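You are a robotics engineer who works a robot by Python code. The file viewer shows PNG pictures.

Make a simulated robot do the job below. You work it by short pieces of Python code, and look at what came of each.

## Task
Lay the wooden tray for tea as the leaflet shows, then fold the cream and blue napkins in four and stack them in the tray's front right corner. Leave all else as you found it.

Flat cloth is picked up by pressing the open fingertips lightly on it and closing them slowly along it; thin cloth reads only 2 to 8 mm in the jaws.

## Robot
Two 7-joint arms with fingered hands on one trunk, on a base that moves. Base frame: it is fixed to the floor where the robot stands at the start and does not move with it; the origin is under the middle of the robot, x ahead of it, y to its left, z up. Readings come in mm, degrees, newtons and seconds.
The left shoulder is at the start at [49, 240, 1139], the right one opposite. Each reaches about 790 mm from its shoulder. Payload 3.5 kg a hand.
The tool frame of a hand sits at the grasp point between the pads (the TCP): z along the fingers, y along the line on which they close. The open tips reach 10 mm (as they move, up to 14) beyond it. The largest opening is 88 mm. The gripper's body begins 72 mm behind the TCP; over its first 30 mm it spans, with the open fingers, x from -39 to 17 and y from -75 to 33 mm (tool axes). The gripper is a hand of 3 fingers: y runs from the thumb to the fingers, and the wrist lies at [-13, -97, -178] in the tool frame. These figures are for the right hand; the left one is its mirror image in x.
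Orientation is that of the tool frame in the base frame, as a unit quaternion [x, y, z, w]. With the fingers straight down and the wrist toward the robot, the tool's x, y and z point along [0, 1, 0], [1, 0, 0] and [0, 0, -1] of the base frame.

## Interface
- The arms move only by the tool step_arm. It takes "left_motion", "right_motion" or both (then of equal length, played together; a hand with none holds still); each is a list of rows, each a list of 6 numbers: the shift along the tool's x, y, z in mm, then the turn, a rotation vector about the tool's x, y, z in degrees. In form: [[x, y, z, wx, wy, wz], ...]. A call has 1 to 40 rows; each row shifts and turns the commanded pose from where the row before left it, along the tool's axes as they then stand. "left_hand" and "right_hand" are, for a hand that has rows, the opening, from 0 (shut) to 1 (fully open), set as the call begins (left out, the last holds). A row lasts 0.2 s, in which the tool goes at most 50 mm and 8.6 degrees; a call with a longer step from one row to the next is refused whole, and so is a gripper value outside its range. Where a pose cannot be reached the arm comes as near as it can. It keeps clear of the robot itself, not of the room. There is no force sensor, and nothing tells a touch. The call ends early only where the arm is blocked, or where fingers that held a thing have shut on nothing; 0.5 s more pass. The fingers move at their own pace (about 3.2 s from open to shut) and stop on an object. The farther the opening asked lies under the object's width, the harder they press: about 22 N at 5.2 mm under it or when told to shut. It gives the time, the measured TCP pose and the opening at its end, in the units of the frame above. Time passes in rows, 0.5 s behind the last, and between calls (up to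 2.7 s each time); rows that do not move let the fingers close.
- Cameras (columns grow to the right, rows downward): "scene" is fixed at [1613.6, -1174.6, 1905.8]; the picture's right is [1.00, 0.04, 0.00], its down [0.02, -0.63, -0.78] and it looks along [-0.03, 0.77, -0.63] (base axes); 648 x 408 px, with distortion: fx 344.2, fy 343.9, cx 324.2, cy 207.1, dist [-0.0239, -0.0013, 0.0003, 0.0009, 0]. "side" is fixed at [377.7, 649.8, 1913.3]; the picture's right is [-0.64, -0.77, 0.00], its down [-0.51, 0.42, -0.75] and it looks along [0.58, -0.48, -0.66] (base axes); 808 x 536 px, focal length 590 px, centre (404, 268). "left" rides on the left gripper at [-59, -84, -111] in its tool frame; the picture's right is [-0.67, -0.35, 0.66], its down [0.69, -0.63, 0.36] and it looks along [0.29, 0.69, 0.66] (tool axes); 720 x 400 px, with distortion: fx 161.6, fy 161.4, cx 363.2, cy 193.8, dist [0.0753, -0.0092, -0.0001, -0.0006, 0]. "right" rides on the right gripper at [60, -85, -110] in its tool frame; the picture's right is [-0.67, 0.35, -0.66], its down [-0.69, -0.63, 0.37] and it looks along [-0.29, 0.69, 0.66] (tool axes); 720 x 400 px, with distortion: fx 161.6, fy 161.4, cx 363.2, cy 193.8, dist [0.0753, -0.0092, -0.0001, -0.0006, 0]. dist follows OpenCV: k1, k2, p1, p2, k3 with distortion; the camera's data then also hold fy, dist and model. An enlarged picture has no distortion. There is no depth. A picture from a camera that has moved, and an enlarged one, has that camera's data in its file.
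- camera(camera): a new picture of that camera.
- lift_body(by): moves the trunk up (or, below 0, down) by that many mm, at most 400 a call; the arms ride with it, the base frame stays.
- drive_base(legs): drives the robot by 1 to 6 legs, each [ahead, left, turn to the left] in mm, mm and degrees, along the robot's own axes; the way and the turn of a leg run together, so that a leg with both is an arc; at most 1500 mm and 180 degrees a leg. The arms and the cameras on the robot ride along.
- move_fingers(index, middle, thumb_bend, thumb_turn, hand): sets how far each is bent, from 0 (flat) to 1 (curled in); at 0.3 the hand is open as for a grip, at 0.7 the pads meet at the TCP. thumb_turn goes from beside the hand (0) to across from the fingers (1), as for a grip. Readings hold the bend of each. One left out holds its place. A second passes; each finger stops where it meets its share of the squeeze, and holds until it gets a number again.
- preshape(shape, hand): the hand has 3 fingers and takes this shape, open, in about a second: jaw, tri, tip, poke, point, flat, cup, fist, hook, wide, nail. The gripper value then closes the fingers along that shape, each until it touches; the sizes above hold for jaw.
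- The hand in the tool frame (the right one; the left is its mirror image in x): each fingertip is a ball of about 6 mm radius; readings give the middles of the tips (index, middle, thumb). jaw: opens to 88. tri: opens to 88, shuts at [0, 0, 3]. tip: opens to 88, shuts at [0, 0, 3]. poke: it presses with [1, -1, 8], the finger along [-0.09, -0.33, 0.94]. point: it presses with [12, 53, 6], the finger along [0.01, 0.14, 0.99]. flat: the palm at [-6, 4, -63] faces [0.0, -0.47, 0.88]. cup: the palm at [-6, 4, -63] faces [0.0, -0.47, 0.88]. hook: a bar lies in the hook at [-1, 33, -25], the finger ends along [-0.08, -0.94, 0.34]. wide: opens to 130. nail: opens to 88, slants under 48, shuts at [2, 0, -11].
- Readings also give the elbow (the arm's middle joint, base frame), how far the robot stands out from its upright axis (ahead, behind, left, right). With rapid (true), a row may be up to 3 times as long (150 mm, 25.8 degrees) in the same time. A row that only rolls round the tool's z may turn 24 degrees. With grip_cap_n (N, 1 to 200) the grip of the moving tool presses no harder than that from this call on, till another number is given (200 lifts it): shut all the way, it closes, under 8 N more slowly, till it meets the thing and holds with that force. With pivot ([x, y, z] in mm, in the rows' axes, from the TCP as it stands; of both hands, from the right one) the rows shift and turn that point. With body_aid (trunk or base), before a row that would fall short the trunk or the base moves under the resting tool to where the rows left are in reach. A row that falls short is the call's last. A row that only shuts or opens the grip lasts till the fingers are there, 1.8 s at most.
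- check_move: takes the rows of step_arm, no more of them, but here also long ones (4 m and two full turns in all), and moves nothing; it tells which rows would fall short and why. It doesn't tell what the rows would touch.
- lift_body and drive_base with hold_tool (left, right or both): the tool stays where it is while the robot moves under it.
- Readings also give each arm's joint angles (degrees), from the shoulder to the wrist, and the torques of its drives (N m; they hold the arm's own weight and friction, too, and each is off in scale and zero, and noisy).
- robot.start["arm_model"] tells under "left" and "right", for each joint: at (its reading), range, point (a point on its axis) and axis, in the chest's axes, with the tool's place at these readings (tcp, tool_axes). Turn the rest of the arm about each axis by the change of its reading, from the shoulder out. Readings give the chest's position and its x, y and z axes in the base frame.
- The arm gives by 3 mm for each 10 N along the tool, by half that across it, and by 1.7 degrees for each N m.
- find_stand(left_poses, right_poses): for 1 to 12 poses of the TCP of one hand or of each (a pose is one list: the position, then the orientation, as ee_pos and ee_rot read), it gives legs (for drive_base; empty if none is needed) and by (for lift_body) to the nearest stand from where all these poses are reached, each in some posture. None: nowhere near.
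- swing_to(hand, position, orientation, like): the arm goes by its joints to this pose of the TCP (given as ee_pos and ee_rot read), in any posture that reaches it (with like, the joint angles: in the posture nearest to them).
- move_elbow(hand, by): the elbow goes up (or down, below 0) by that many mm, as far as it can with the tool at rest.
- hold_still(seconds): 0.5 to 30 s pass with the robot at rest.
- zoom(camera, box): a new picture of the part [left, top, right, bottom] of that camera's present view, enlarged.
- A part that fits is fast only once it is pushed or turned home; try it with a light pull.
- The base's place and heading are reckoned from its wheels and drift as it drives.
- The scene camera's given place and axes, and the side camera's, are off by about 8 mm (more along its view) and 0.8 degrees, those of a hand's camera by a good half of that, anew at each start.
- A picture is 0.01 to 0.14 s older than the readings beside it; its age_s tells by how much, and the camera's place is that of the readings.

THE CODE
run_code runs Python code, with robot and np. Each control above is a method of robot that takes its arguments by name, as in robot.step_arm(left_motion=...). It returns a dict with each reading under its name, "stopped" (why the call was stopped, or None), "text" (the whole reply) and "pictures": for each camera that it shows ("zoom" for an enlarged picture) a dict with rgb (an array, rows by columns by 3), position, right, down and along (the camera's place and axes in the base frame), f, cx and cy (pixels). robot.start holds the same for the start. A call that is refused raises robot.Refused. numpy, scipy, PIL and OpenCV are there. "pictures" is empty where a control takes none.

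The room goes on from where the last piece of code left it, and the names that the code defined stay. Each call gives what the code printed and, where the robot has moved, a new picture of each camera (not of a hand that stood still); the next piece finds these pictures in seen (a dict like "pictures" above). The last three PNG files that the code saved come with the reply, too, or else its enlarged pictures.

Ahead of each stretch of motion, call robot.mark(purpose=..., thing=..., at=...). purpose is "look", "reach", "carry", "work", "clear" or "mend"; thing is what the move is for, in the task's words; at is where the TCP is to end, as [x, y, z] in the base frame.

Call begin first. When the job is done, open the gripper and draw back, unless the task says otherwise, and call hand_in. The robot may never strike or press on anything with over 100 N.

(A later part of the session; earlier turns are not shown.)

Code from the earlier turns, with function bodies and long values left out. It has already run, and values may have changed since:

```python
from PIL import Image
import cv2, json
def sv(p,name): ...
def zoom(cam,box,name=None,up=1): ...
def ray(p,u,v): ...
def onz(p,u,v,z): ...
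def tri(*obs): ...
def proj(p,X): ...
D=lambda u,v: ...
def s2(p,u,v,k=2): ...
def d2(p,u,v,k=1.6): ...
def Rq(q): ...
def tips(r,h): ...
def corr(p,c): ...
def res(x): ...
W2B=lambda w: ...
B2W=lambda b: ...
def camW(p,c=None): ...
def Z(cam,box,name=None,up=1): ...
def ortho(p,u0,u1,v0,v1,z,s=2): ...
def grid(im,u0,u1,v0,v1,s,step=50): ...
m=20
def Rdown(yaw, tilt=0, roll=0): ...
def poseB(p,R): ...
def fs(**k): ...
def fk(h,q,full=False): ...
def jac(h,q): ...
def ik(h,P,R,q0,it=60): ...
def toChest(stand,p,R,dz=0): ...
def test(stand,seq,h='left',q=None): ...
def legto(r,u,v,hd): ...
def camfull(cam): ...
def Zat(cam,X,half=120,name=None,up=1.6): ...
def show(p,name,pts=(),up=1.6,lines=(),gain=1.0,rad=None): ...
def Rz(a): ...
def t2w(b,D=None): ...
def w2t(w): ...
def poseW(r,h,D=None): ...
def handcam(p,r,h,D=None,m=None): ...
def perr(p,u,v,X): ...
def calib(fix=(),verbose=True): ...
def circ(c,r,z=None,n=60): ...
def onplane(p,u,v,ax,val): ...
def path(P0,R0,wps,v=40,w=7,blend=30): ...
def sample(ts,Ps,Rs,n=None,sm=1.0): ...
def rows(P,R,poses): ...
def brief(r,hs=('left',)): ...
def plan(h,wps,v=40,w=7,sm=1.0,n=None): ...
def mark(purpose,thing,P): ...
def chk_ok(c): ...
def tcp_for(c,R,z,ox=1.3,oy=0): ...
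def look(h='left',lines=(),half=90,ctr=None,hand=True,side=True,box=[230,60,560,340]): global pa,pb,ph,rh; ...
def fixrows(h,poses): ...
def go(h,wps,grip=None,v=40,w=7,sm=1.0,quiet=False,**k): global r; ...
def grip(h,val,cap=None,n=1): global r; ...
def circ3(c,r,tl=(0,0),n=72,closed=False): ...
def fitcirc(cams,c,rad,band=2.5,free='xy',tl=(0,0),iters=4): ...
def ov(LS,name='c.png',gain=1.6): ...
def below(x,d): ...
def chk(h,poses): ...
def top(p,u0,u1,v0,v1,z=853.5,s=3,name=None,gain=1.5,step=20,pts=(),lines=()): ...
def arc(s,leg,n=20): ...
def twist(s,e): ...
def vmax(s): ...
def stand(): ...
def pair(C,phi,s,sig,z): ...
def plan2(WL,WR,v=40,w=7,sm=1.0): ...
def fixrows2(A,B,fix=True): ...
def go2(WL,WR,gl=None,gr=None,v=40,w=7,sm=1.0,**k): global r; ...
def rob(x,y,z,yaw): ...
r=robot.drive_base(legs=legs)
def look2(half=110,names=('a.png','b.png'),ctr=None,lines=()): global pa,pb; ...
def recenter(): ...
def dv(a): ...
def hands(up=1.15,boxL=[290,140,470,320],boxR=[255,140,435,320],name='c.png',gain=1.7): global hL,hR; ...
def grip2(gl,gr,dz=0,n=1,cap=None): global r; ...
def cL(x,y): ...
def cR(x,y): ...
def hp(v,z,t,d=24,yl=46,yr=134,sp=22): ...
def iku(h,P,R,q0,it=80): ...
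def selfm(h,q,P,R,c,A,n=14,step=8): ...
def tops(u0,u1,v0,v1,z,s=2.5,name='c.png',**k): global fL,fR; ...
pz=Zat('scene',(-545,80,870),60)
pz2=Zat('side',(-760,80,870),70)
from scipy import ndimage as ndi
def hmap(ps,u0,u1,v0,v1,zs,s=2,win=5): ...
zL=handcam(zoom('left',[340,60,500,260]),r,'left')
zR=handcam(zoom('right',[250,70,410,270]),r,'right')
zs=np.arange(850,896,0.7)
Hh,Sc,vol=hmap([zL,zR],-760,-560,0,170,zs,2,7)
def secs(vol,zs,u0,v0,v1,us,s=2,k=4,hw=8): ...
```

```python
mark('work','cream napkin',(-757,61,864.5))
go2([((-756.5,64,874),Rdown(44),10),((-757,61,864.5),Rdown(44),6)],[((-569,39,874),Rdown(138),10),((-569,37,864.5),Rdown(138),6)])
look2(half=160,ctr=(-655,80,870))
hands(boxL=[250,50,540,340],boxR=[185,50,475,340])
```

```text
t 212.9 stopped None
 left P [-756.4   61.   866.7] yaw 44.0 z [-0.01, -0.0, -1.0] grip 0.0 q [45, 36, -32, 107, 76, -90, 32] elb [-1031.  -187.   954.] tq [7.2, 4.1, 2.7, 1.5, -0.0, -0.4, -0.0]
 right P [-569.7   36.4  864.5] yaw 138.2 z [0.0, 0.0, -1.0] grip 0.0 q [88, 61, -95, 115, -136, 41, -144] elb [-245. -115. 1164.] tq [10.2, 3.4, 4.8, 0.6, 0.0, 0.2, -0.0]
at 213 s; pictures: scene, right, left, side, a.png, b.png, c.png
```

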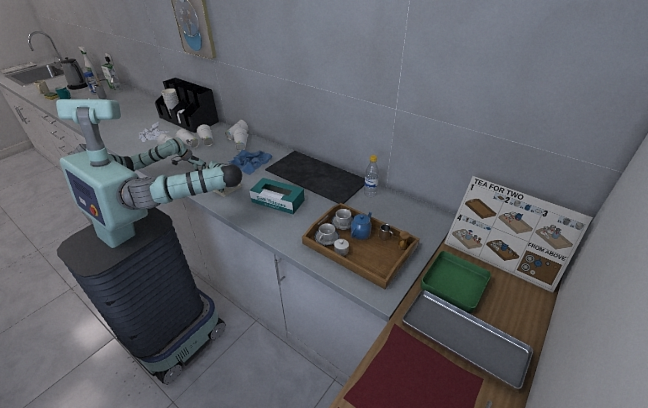

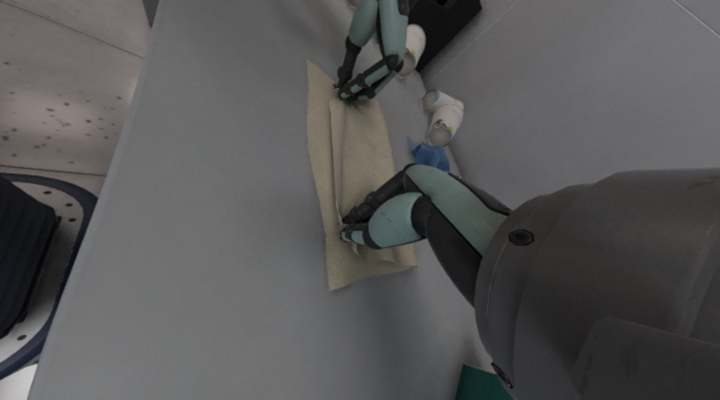

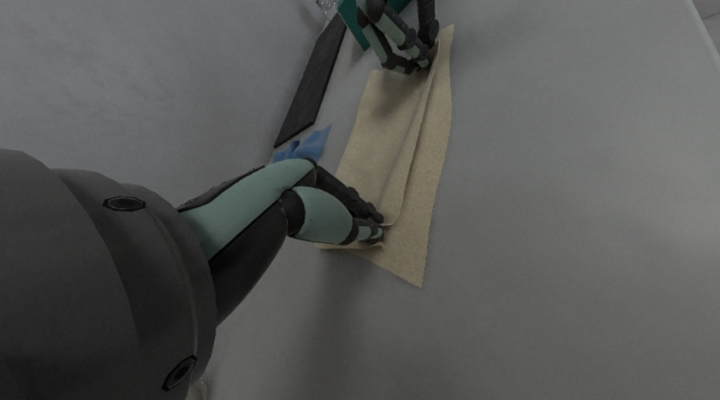

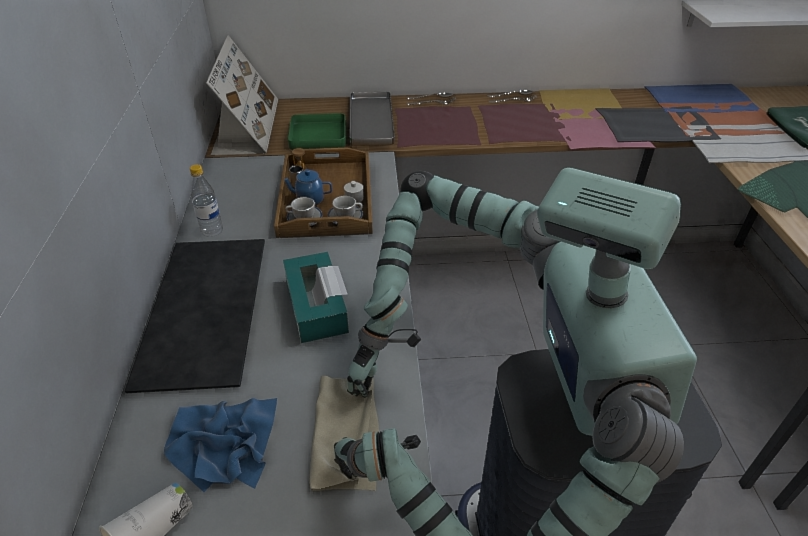

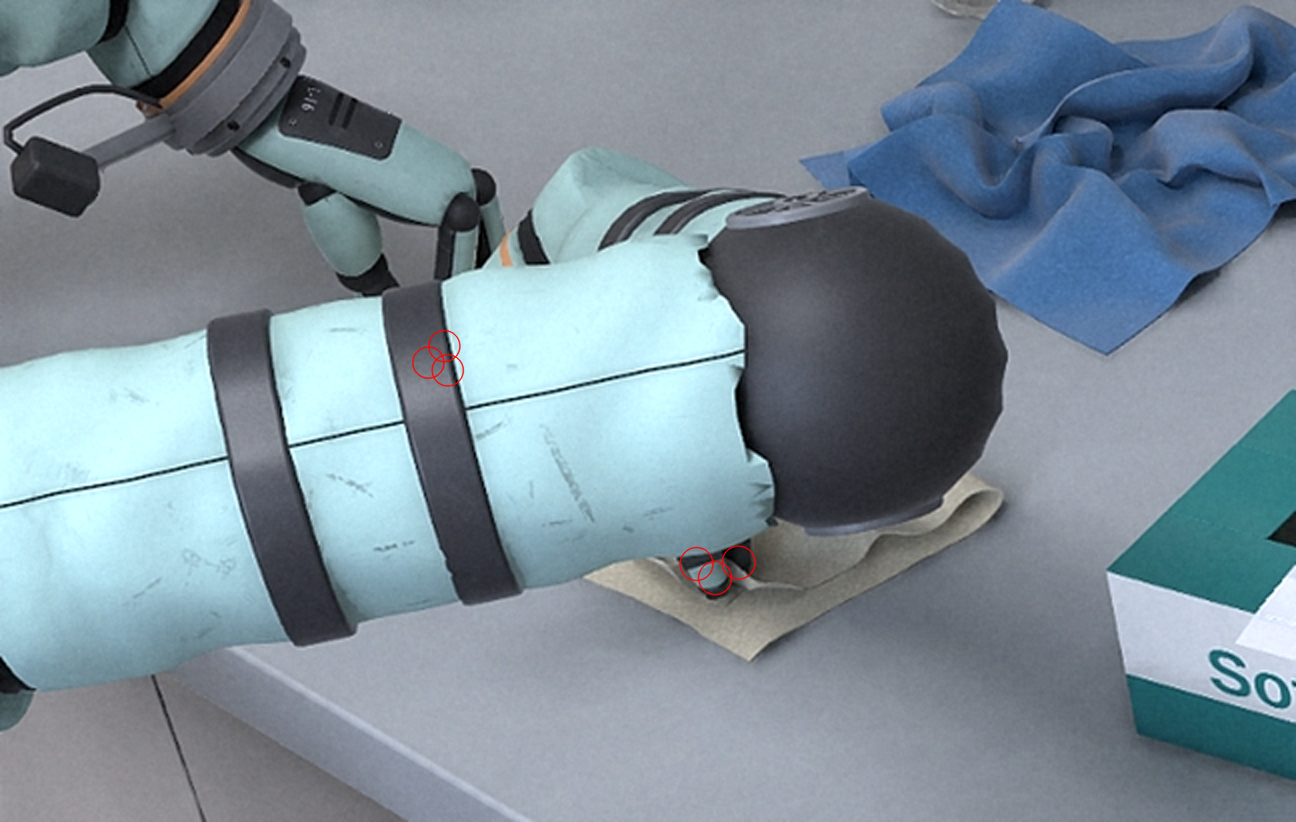

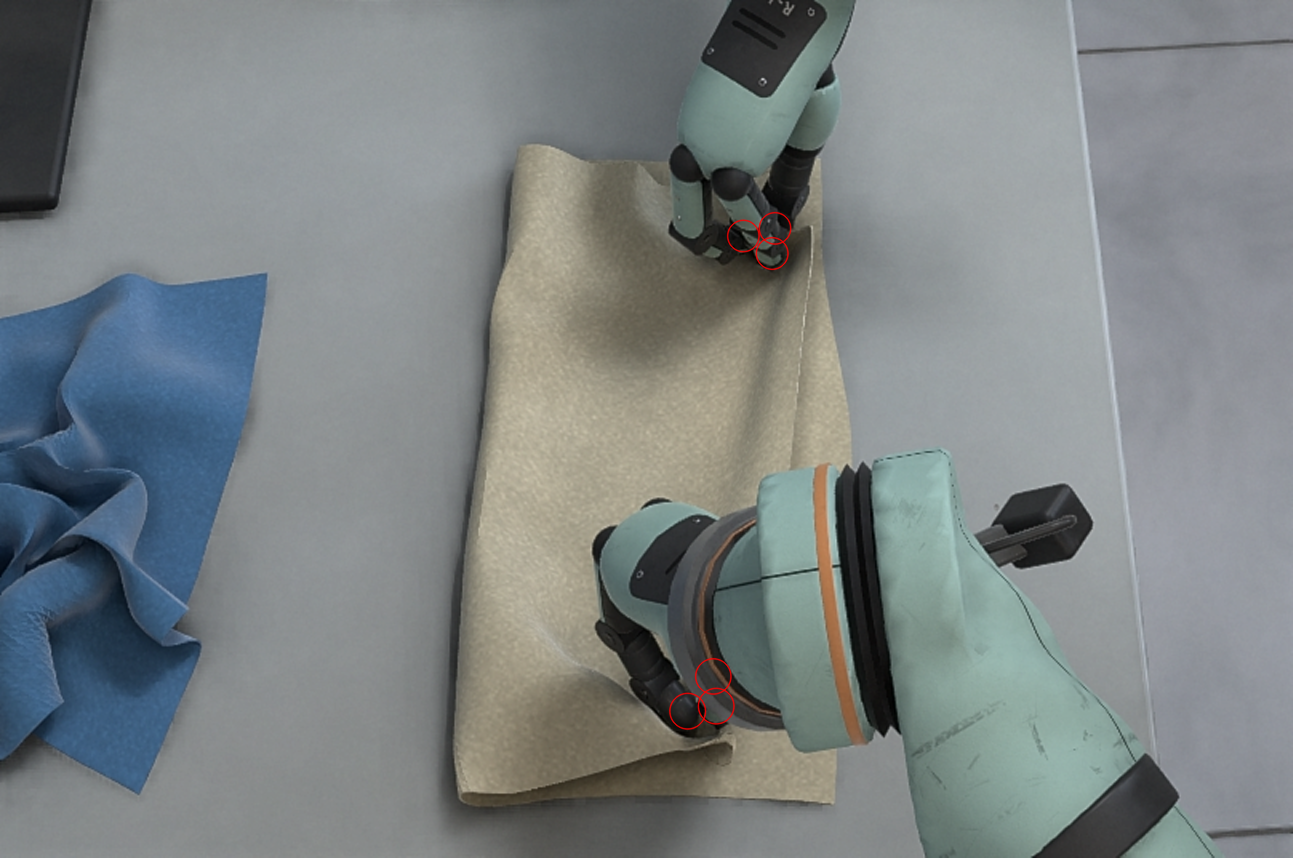

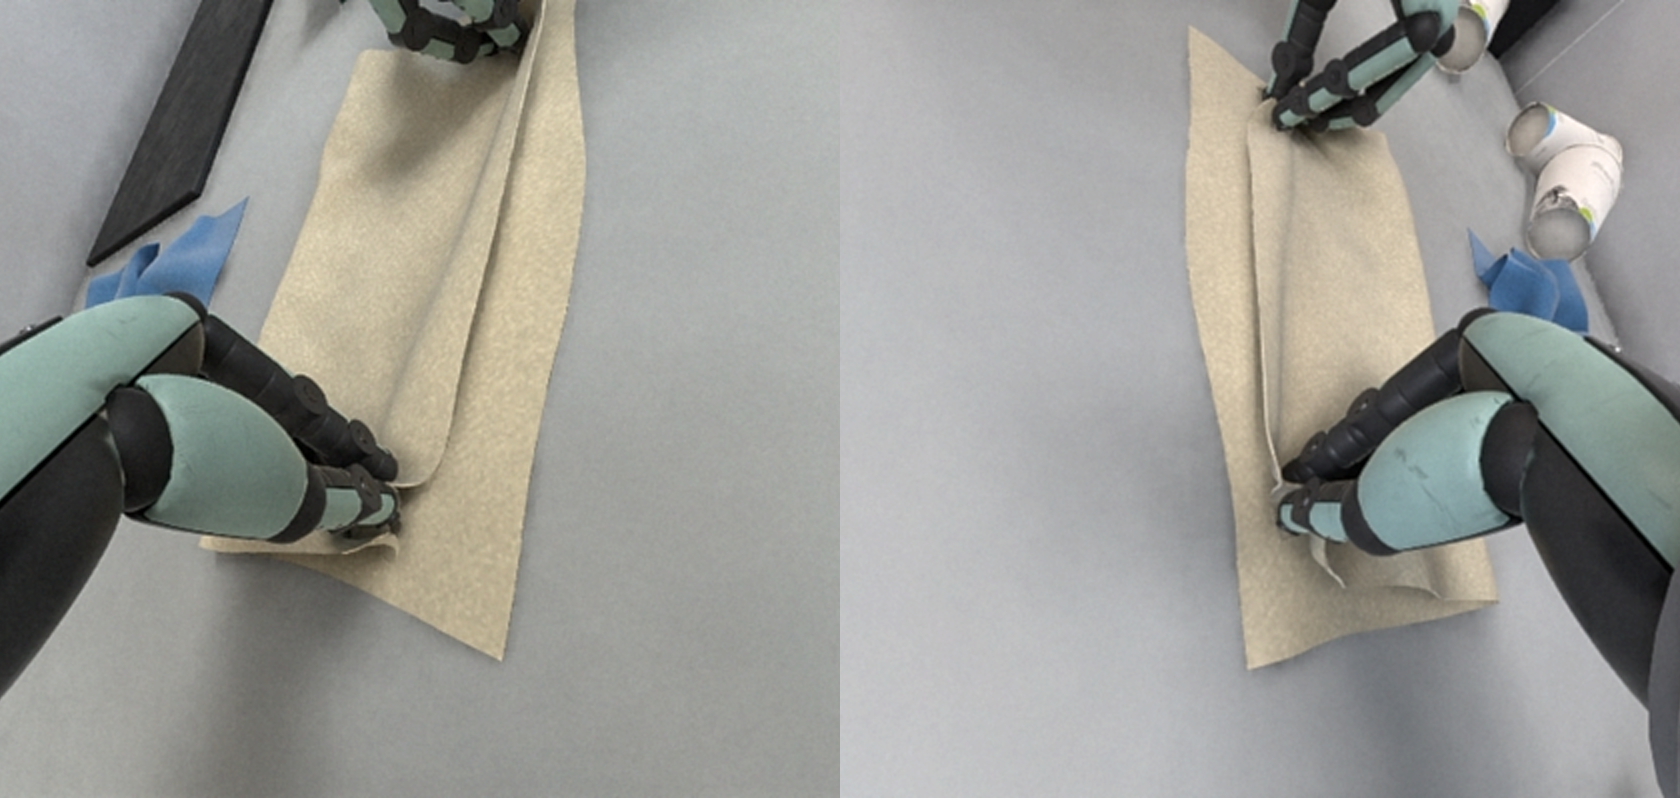

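```python
mark('mend','cream napkin',(-757,60,880))
go2([((-757,60,880),Rdown(44),8)],[((-569,37,879),Rdown(138),8)])
look2(half=160,ctr=(-655,80,870))
hands(boxL=[290,120,490,320],boxR=[235,120,435,320])
```

```text
t 214.0 stopped None
 left P [-757.2   59.7  879.7] yaw 44.0 z [0.0, 0.0, -1.0] grip 0.0 q [46, 37, -31, 108, 78, -92, 33] elb [-1035.  -184.   960.] tq [9.9, 4.0, 4.2, 2.5, -0.1, -0.1, 0.0]
 right P [-569.6   37.   879.5] yaw 138.1 z [0.0, 0.0, -1.0] grip 0.0 q [90, 62, -95, 116, -134, 42, -146] elb [-243. -117. 1175.] tq [10.7, 3.7, 5.1, -0.3, -0.1, -0.1, -0.1]
at 214 s; pictures: scene, right, left, side, a.png, b.png, c.png
```

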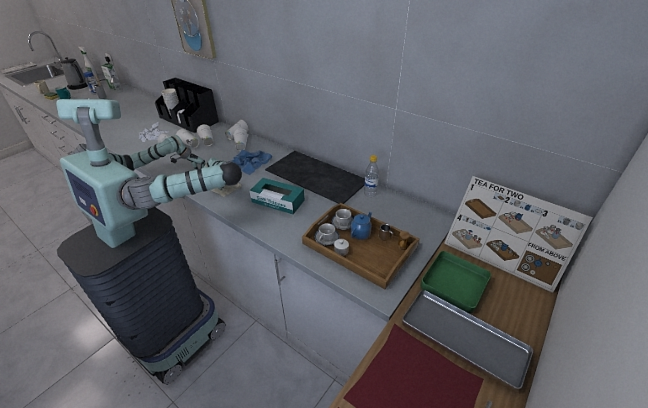

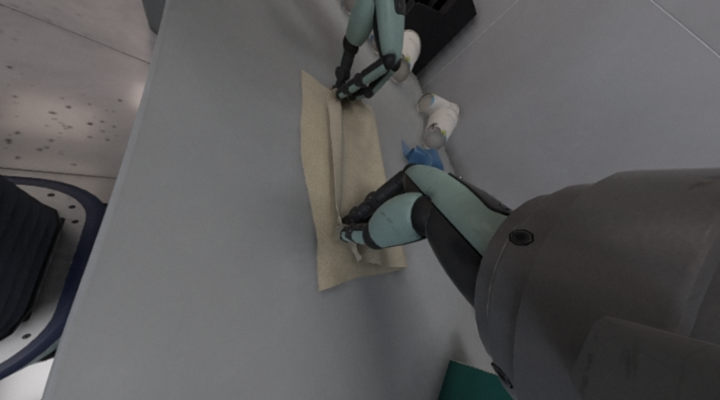

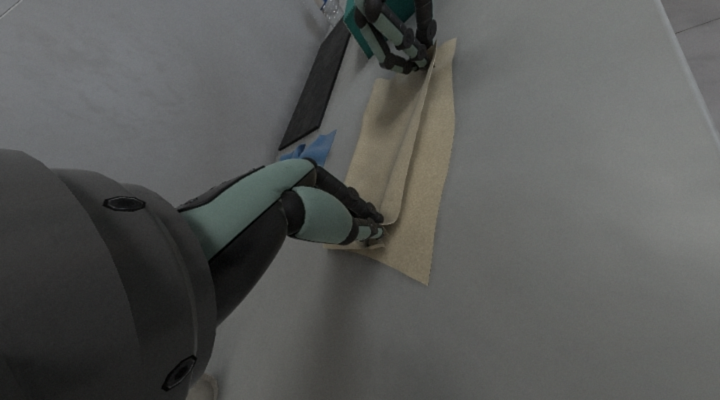

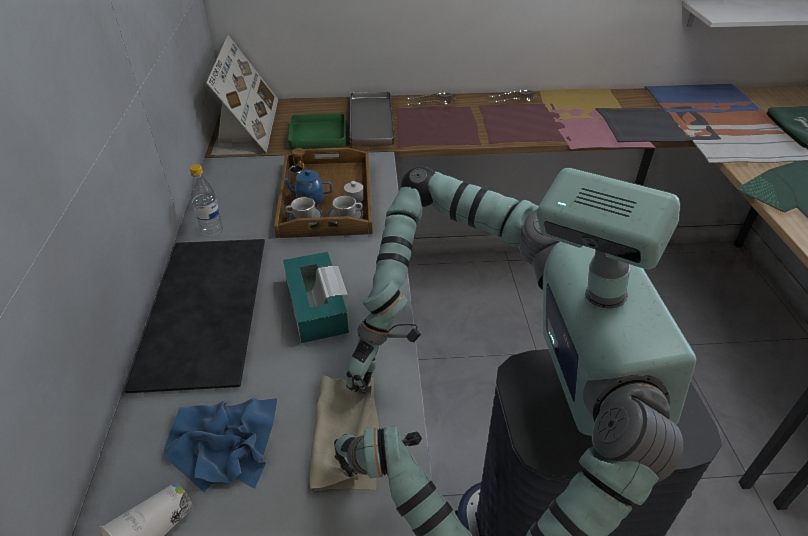

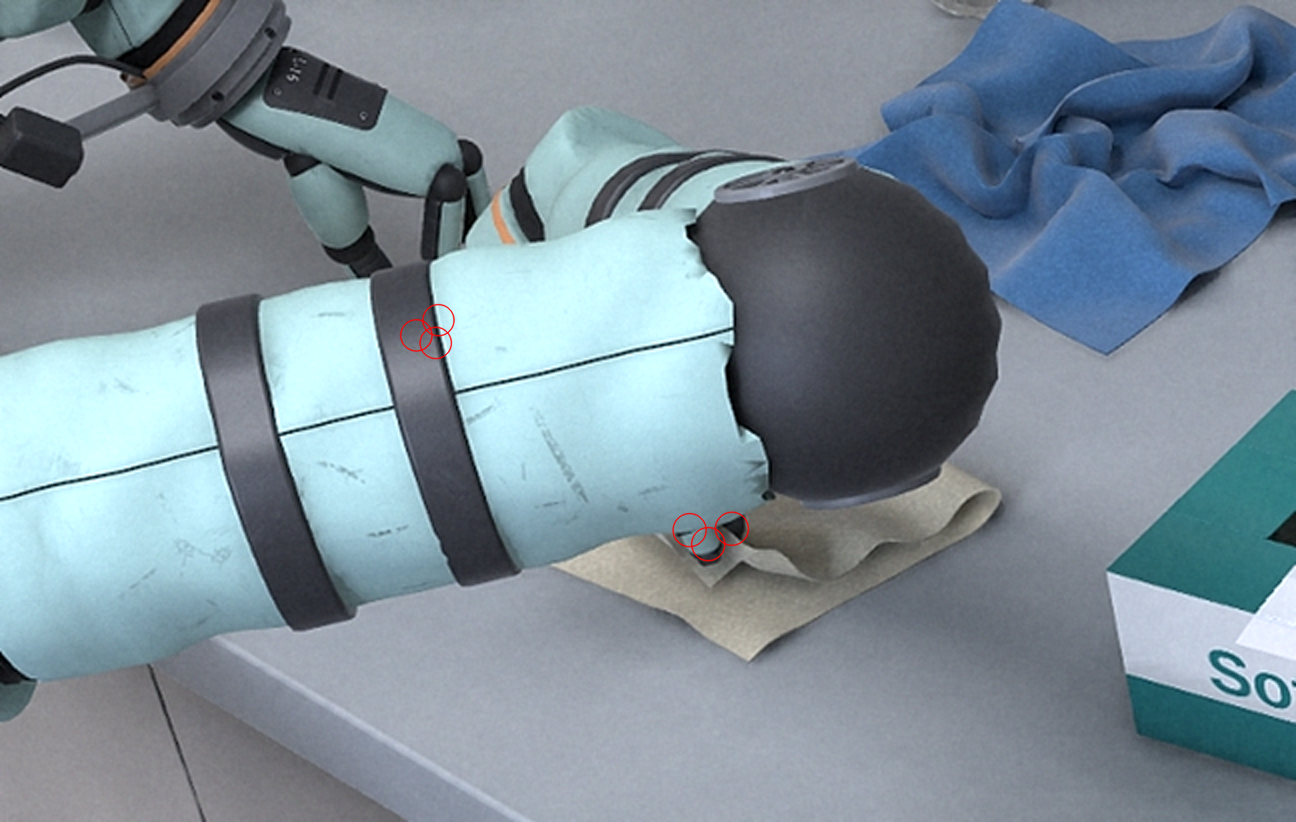

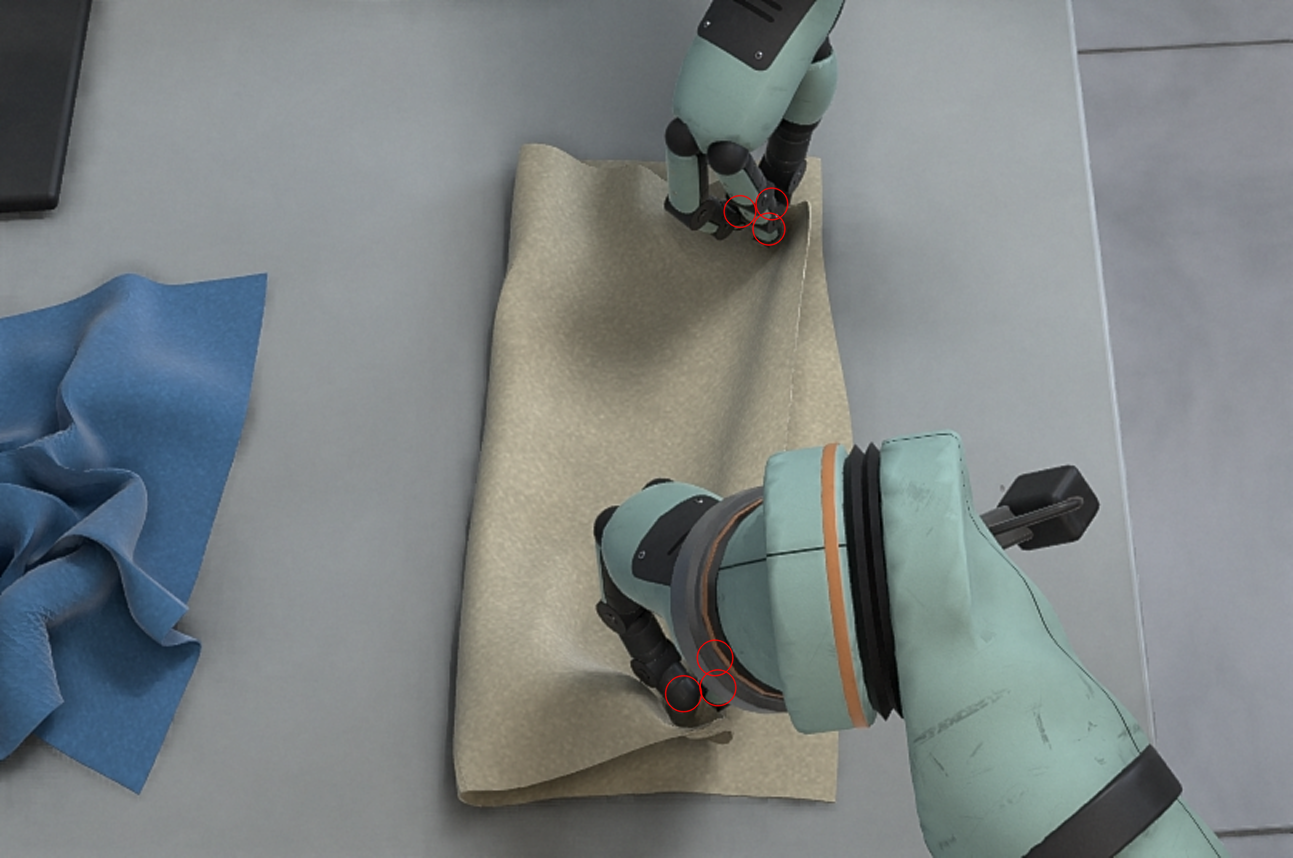

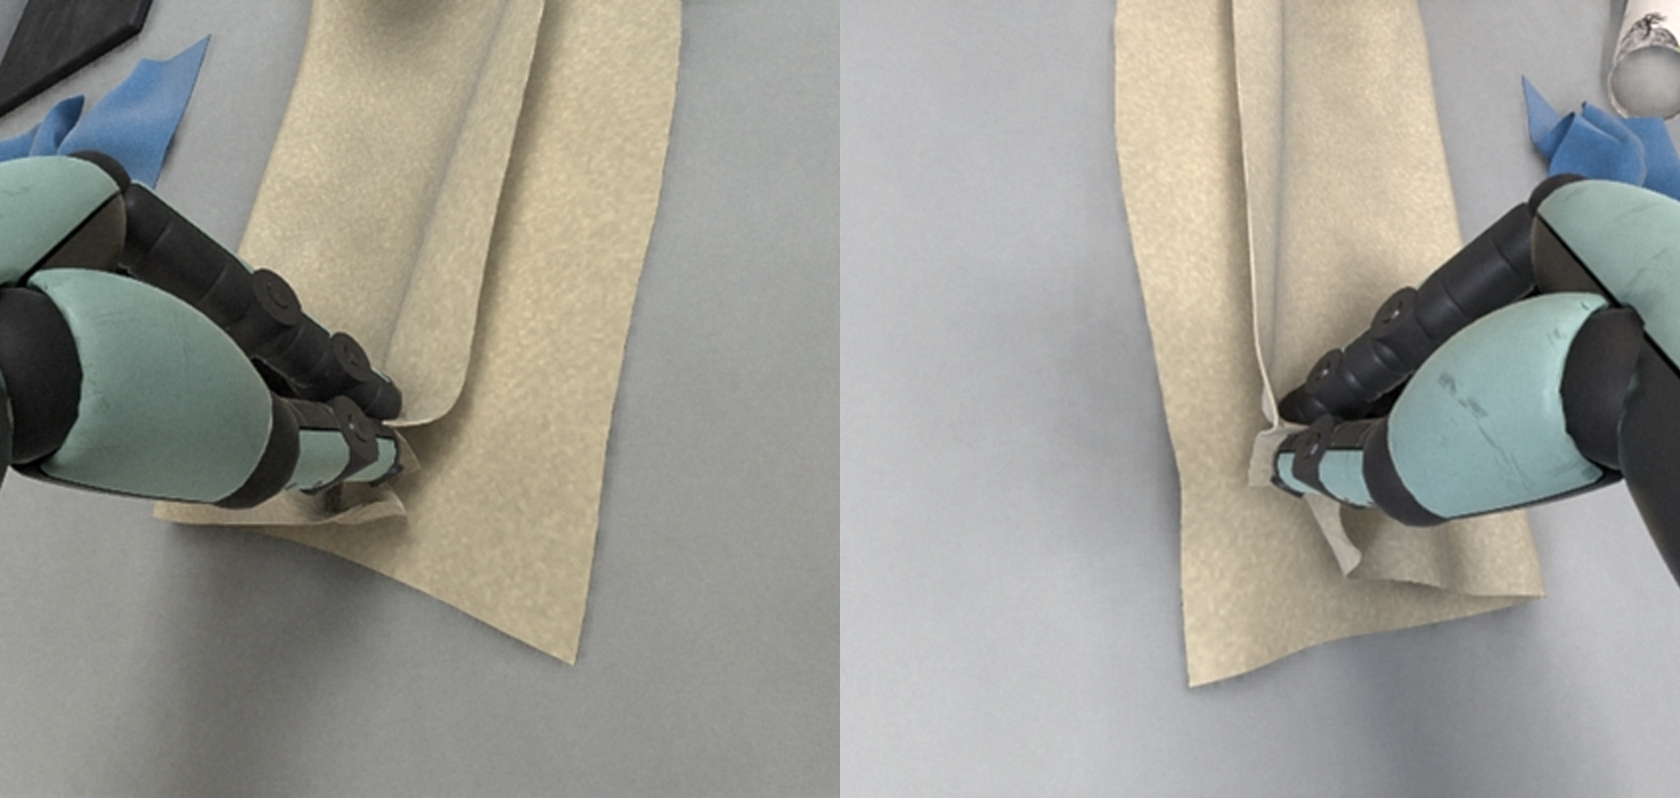

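```python
mark('clear','cream napkin',(-770,48,915))
rw=[[0,0,0,0,0,0],[0,-1,0,0,0,0],[0,-2,0,0,0,0],[0,-2.5,0,0,0,0],[0,-2.5,0,0,0,0],[0,-2.5,-1,0,0,0],[0,-2.5,-3,0,0,0],[0,-2,-8,0,0,0],[0,-2,-12,0,0,0],[0,-1,-11,0,0,0]]
r=robot.step_arm(left_motion=rw,right_motion=rw,left_hand=42/130,right_hand=42/88); brief(r,('left','right'))
look2(half=160,ctr=(-655,80,870))
hands(boxL=[250,50,540,340],boxR=[185,50,475,340])
```

```text
t 217.2 stopped None
 left P [-769.7   47.3  914.5] yaw 44.0 z [0.0, 0.0, -1.0] grip 41.9 q [47, 40, -29, 113, 84, -96, 38] elb [-1051.  -182.   978.] tq [9.7, 3.7, 4.2, 2.0, 0.0, 0.1, -0.0]
 right P [-556.1   25.   914.6] yaw 138.2 z [0.0, 0.0, -1.0] grip 40.0 q [94, 67, -95, 122, -129, 43, -148] elb [-228. -133. 1200.] tq [10.4, 2.7, 5.4, -0.8, -0.0, -0.3, -0.0]
at 217 s; pictures: scene, right, left, side, a.png, b.png, c.png
```

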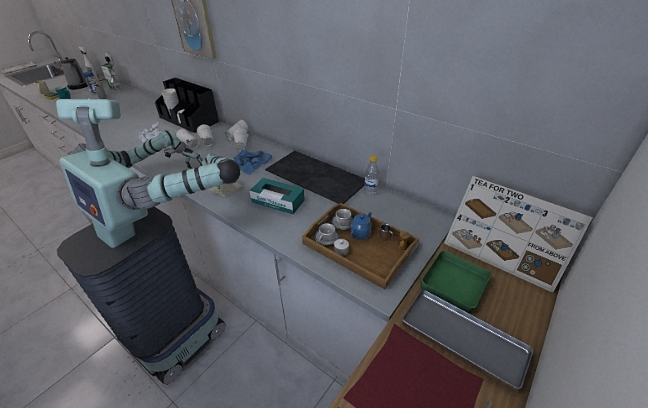

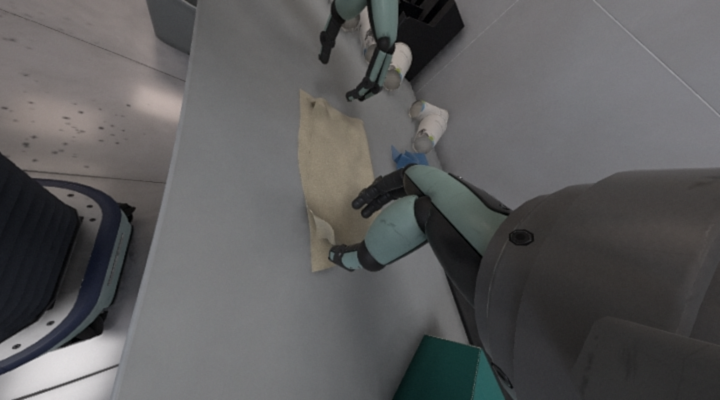

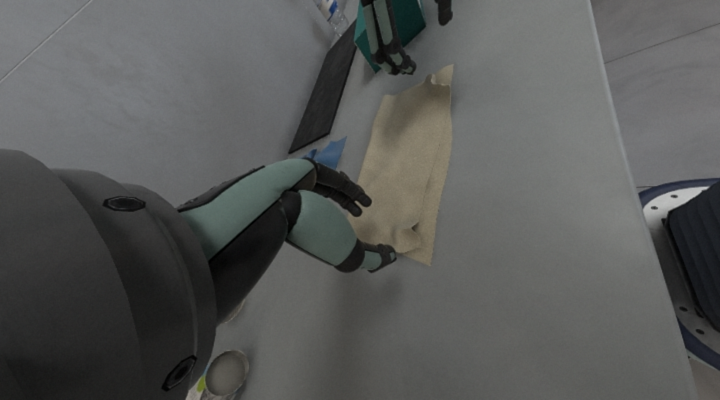

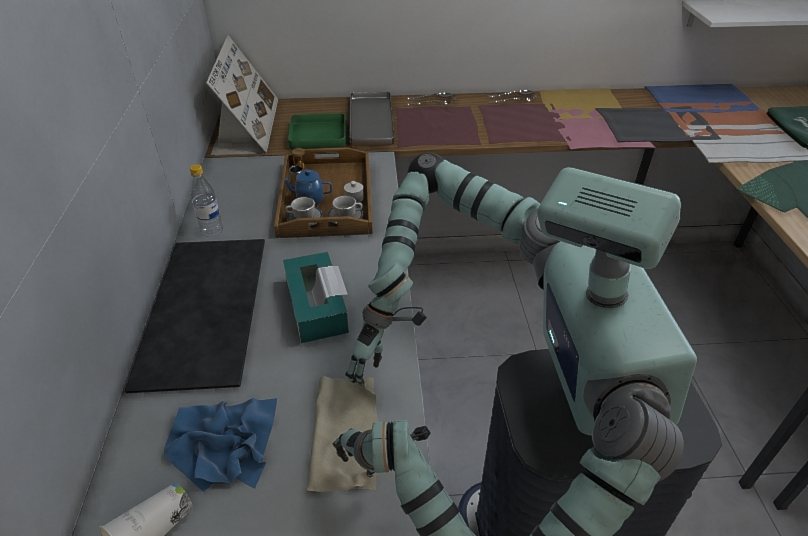

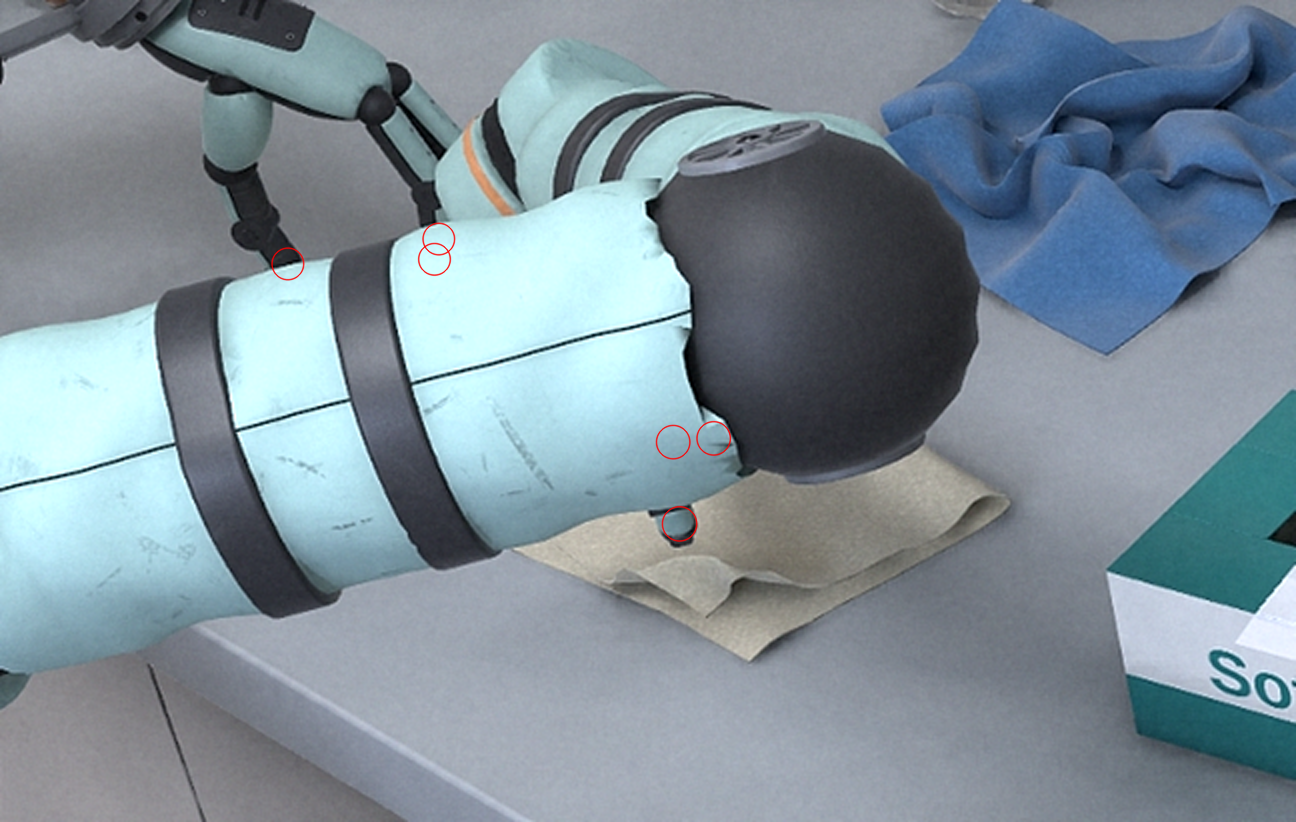

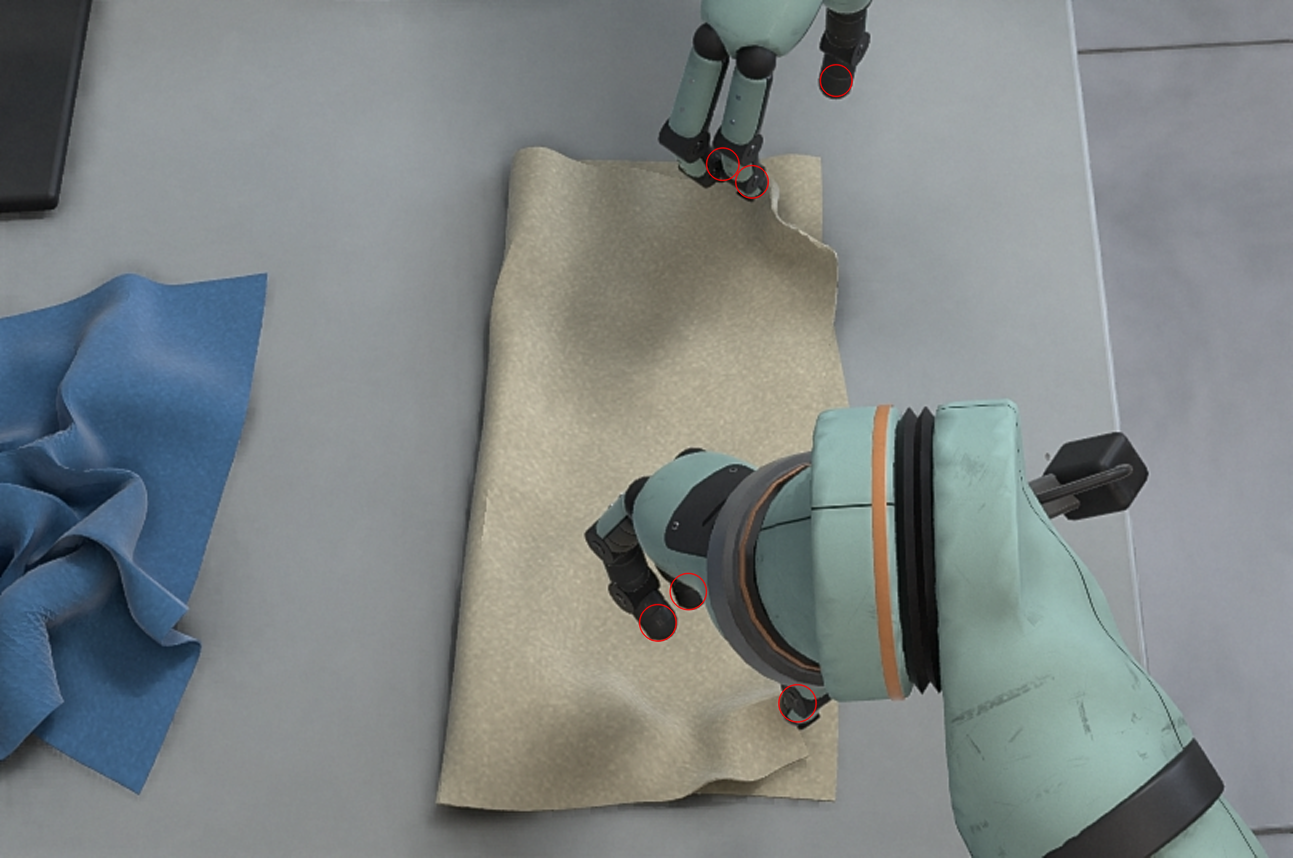

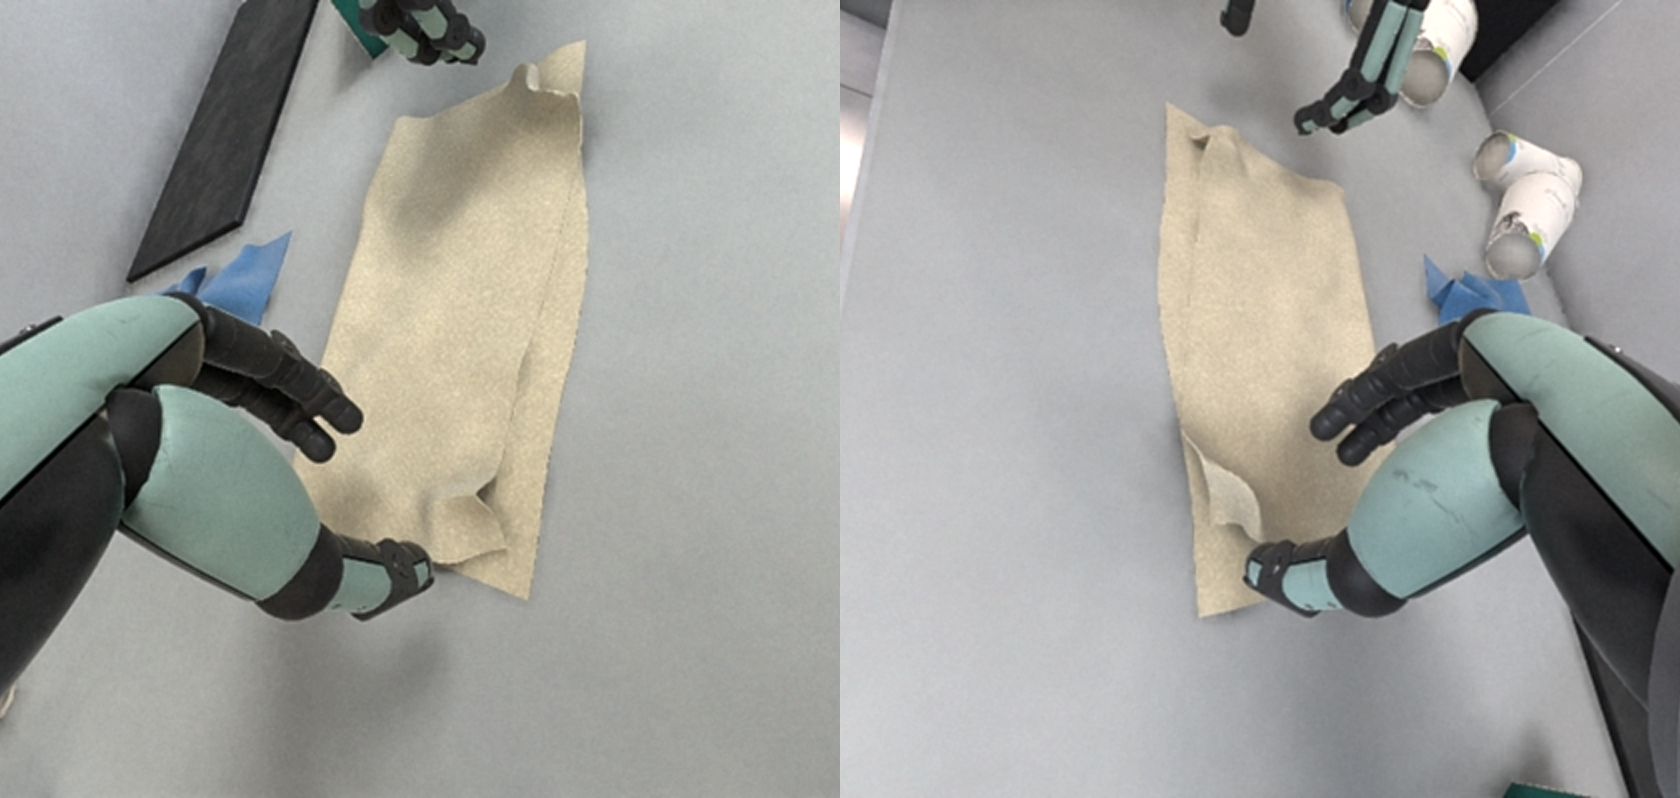

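```python
print('tipL',tri(cL(505,549),d2(pb,806,759),cR(1188,133)))
print('tipR',tri(cR(1211,524),s2(pa,707,617)))
print('BL',tri(cL(528,599),d2(pb,836,801),cR(1167,102)))
print('BR',tri(cR(1200,616),s2(pa,751,661),d2(pb,821,157),cL(585,40)))
print('crestR',tri(cR(1260,512),s2(pa,716,558)))
print('foldR',tri(s2(pa,1010,502),d2(pb,516,152)))
tops(-830,-490,-10,170,855,2.5,'c.png')
top(pb,-830,-490,-10,170,857,4,'b.png')
pz=Zat('scene',(-545,70,865),55); show(pz,'a.png',up=2,gain=1.4)
```

```text
tipL (array([-776.1,   28. ,  852.5]), [0.3, 1.2, 1.1])
tipR (array([-556.9,   21.7,  853.2]), [0.2, 0.2])
BL (array([-791.7,   17.7,  852.8]), [0.8, 0.7, 0.1])
BR (array([-524. ,   14.2,  853. ]), [0.3, 0.3, 0.5, 0.4])
crestR (array([-556.7,   31.2,  874.4]), [0.4, 0.4])
foldR (array([-516.8,  132.4,  857.4]), [0.3, 0.3])
at 217 s; pictures: c.png, b.png, a.png
```

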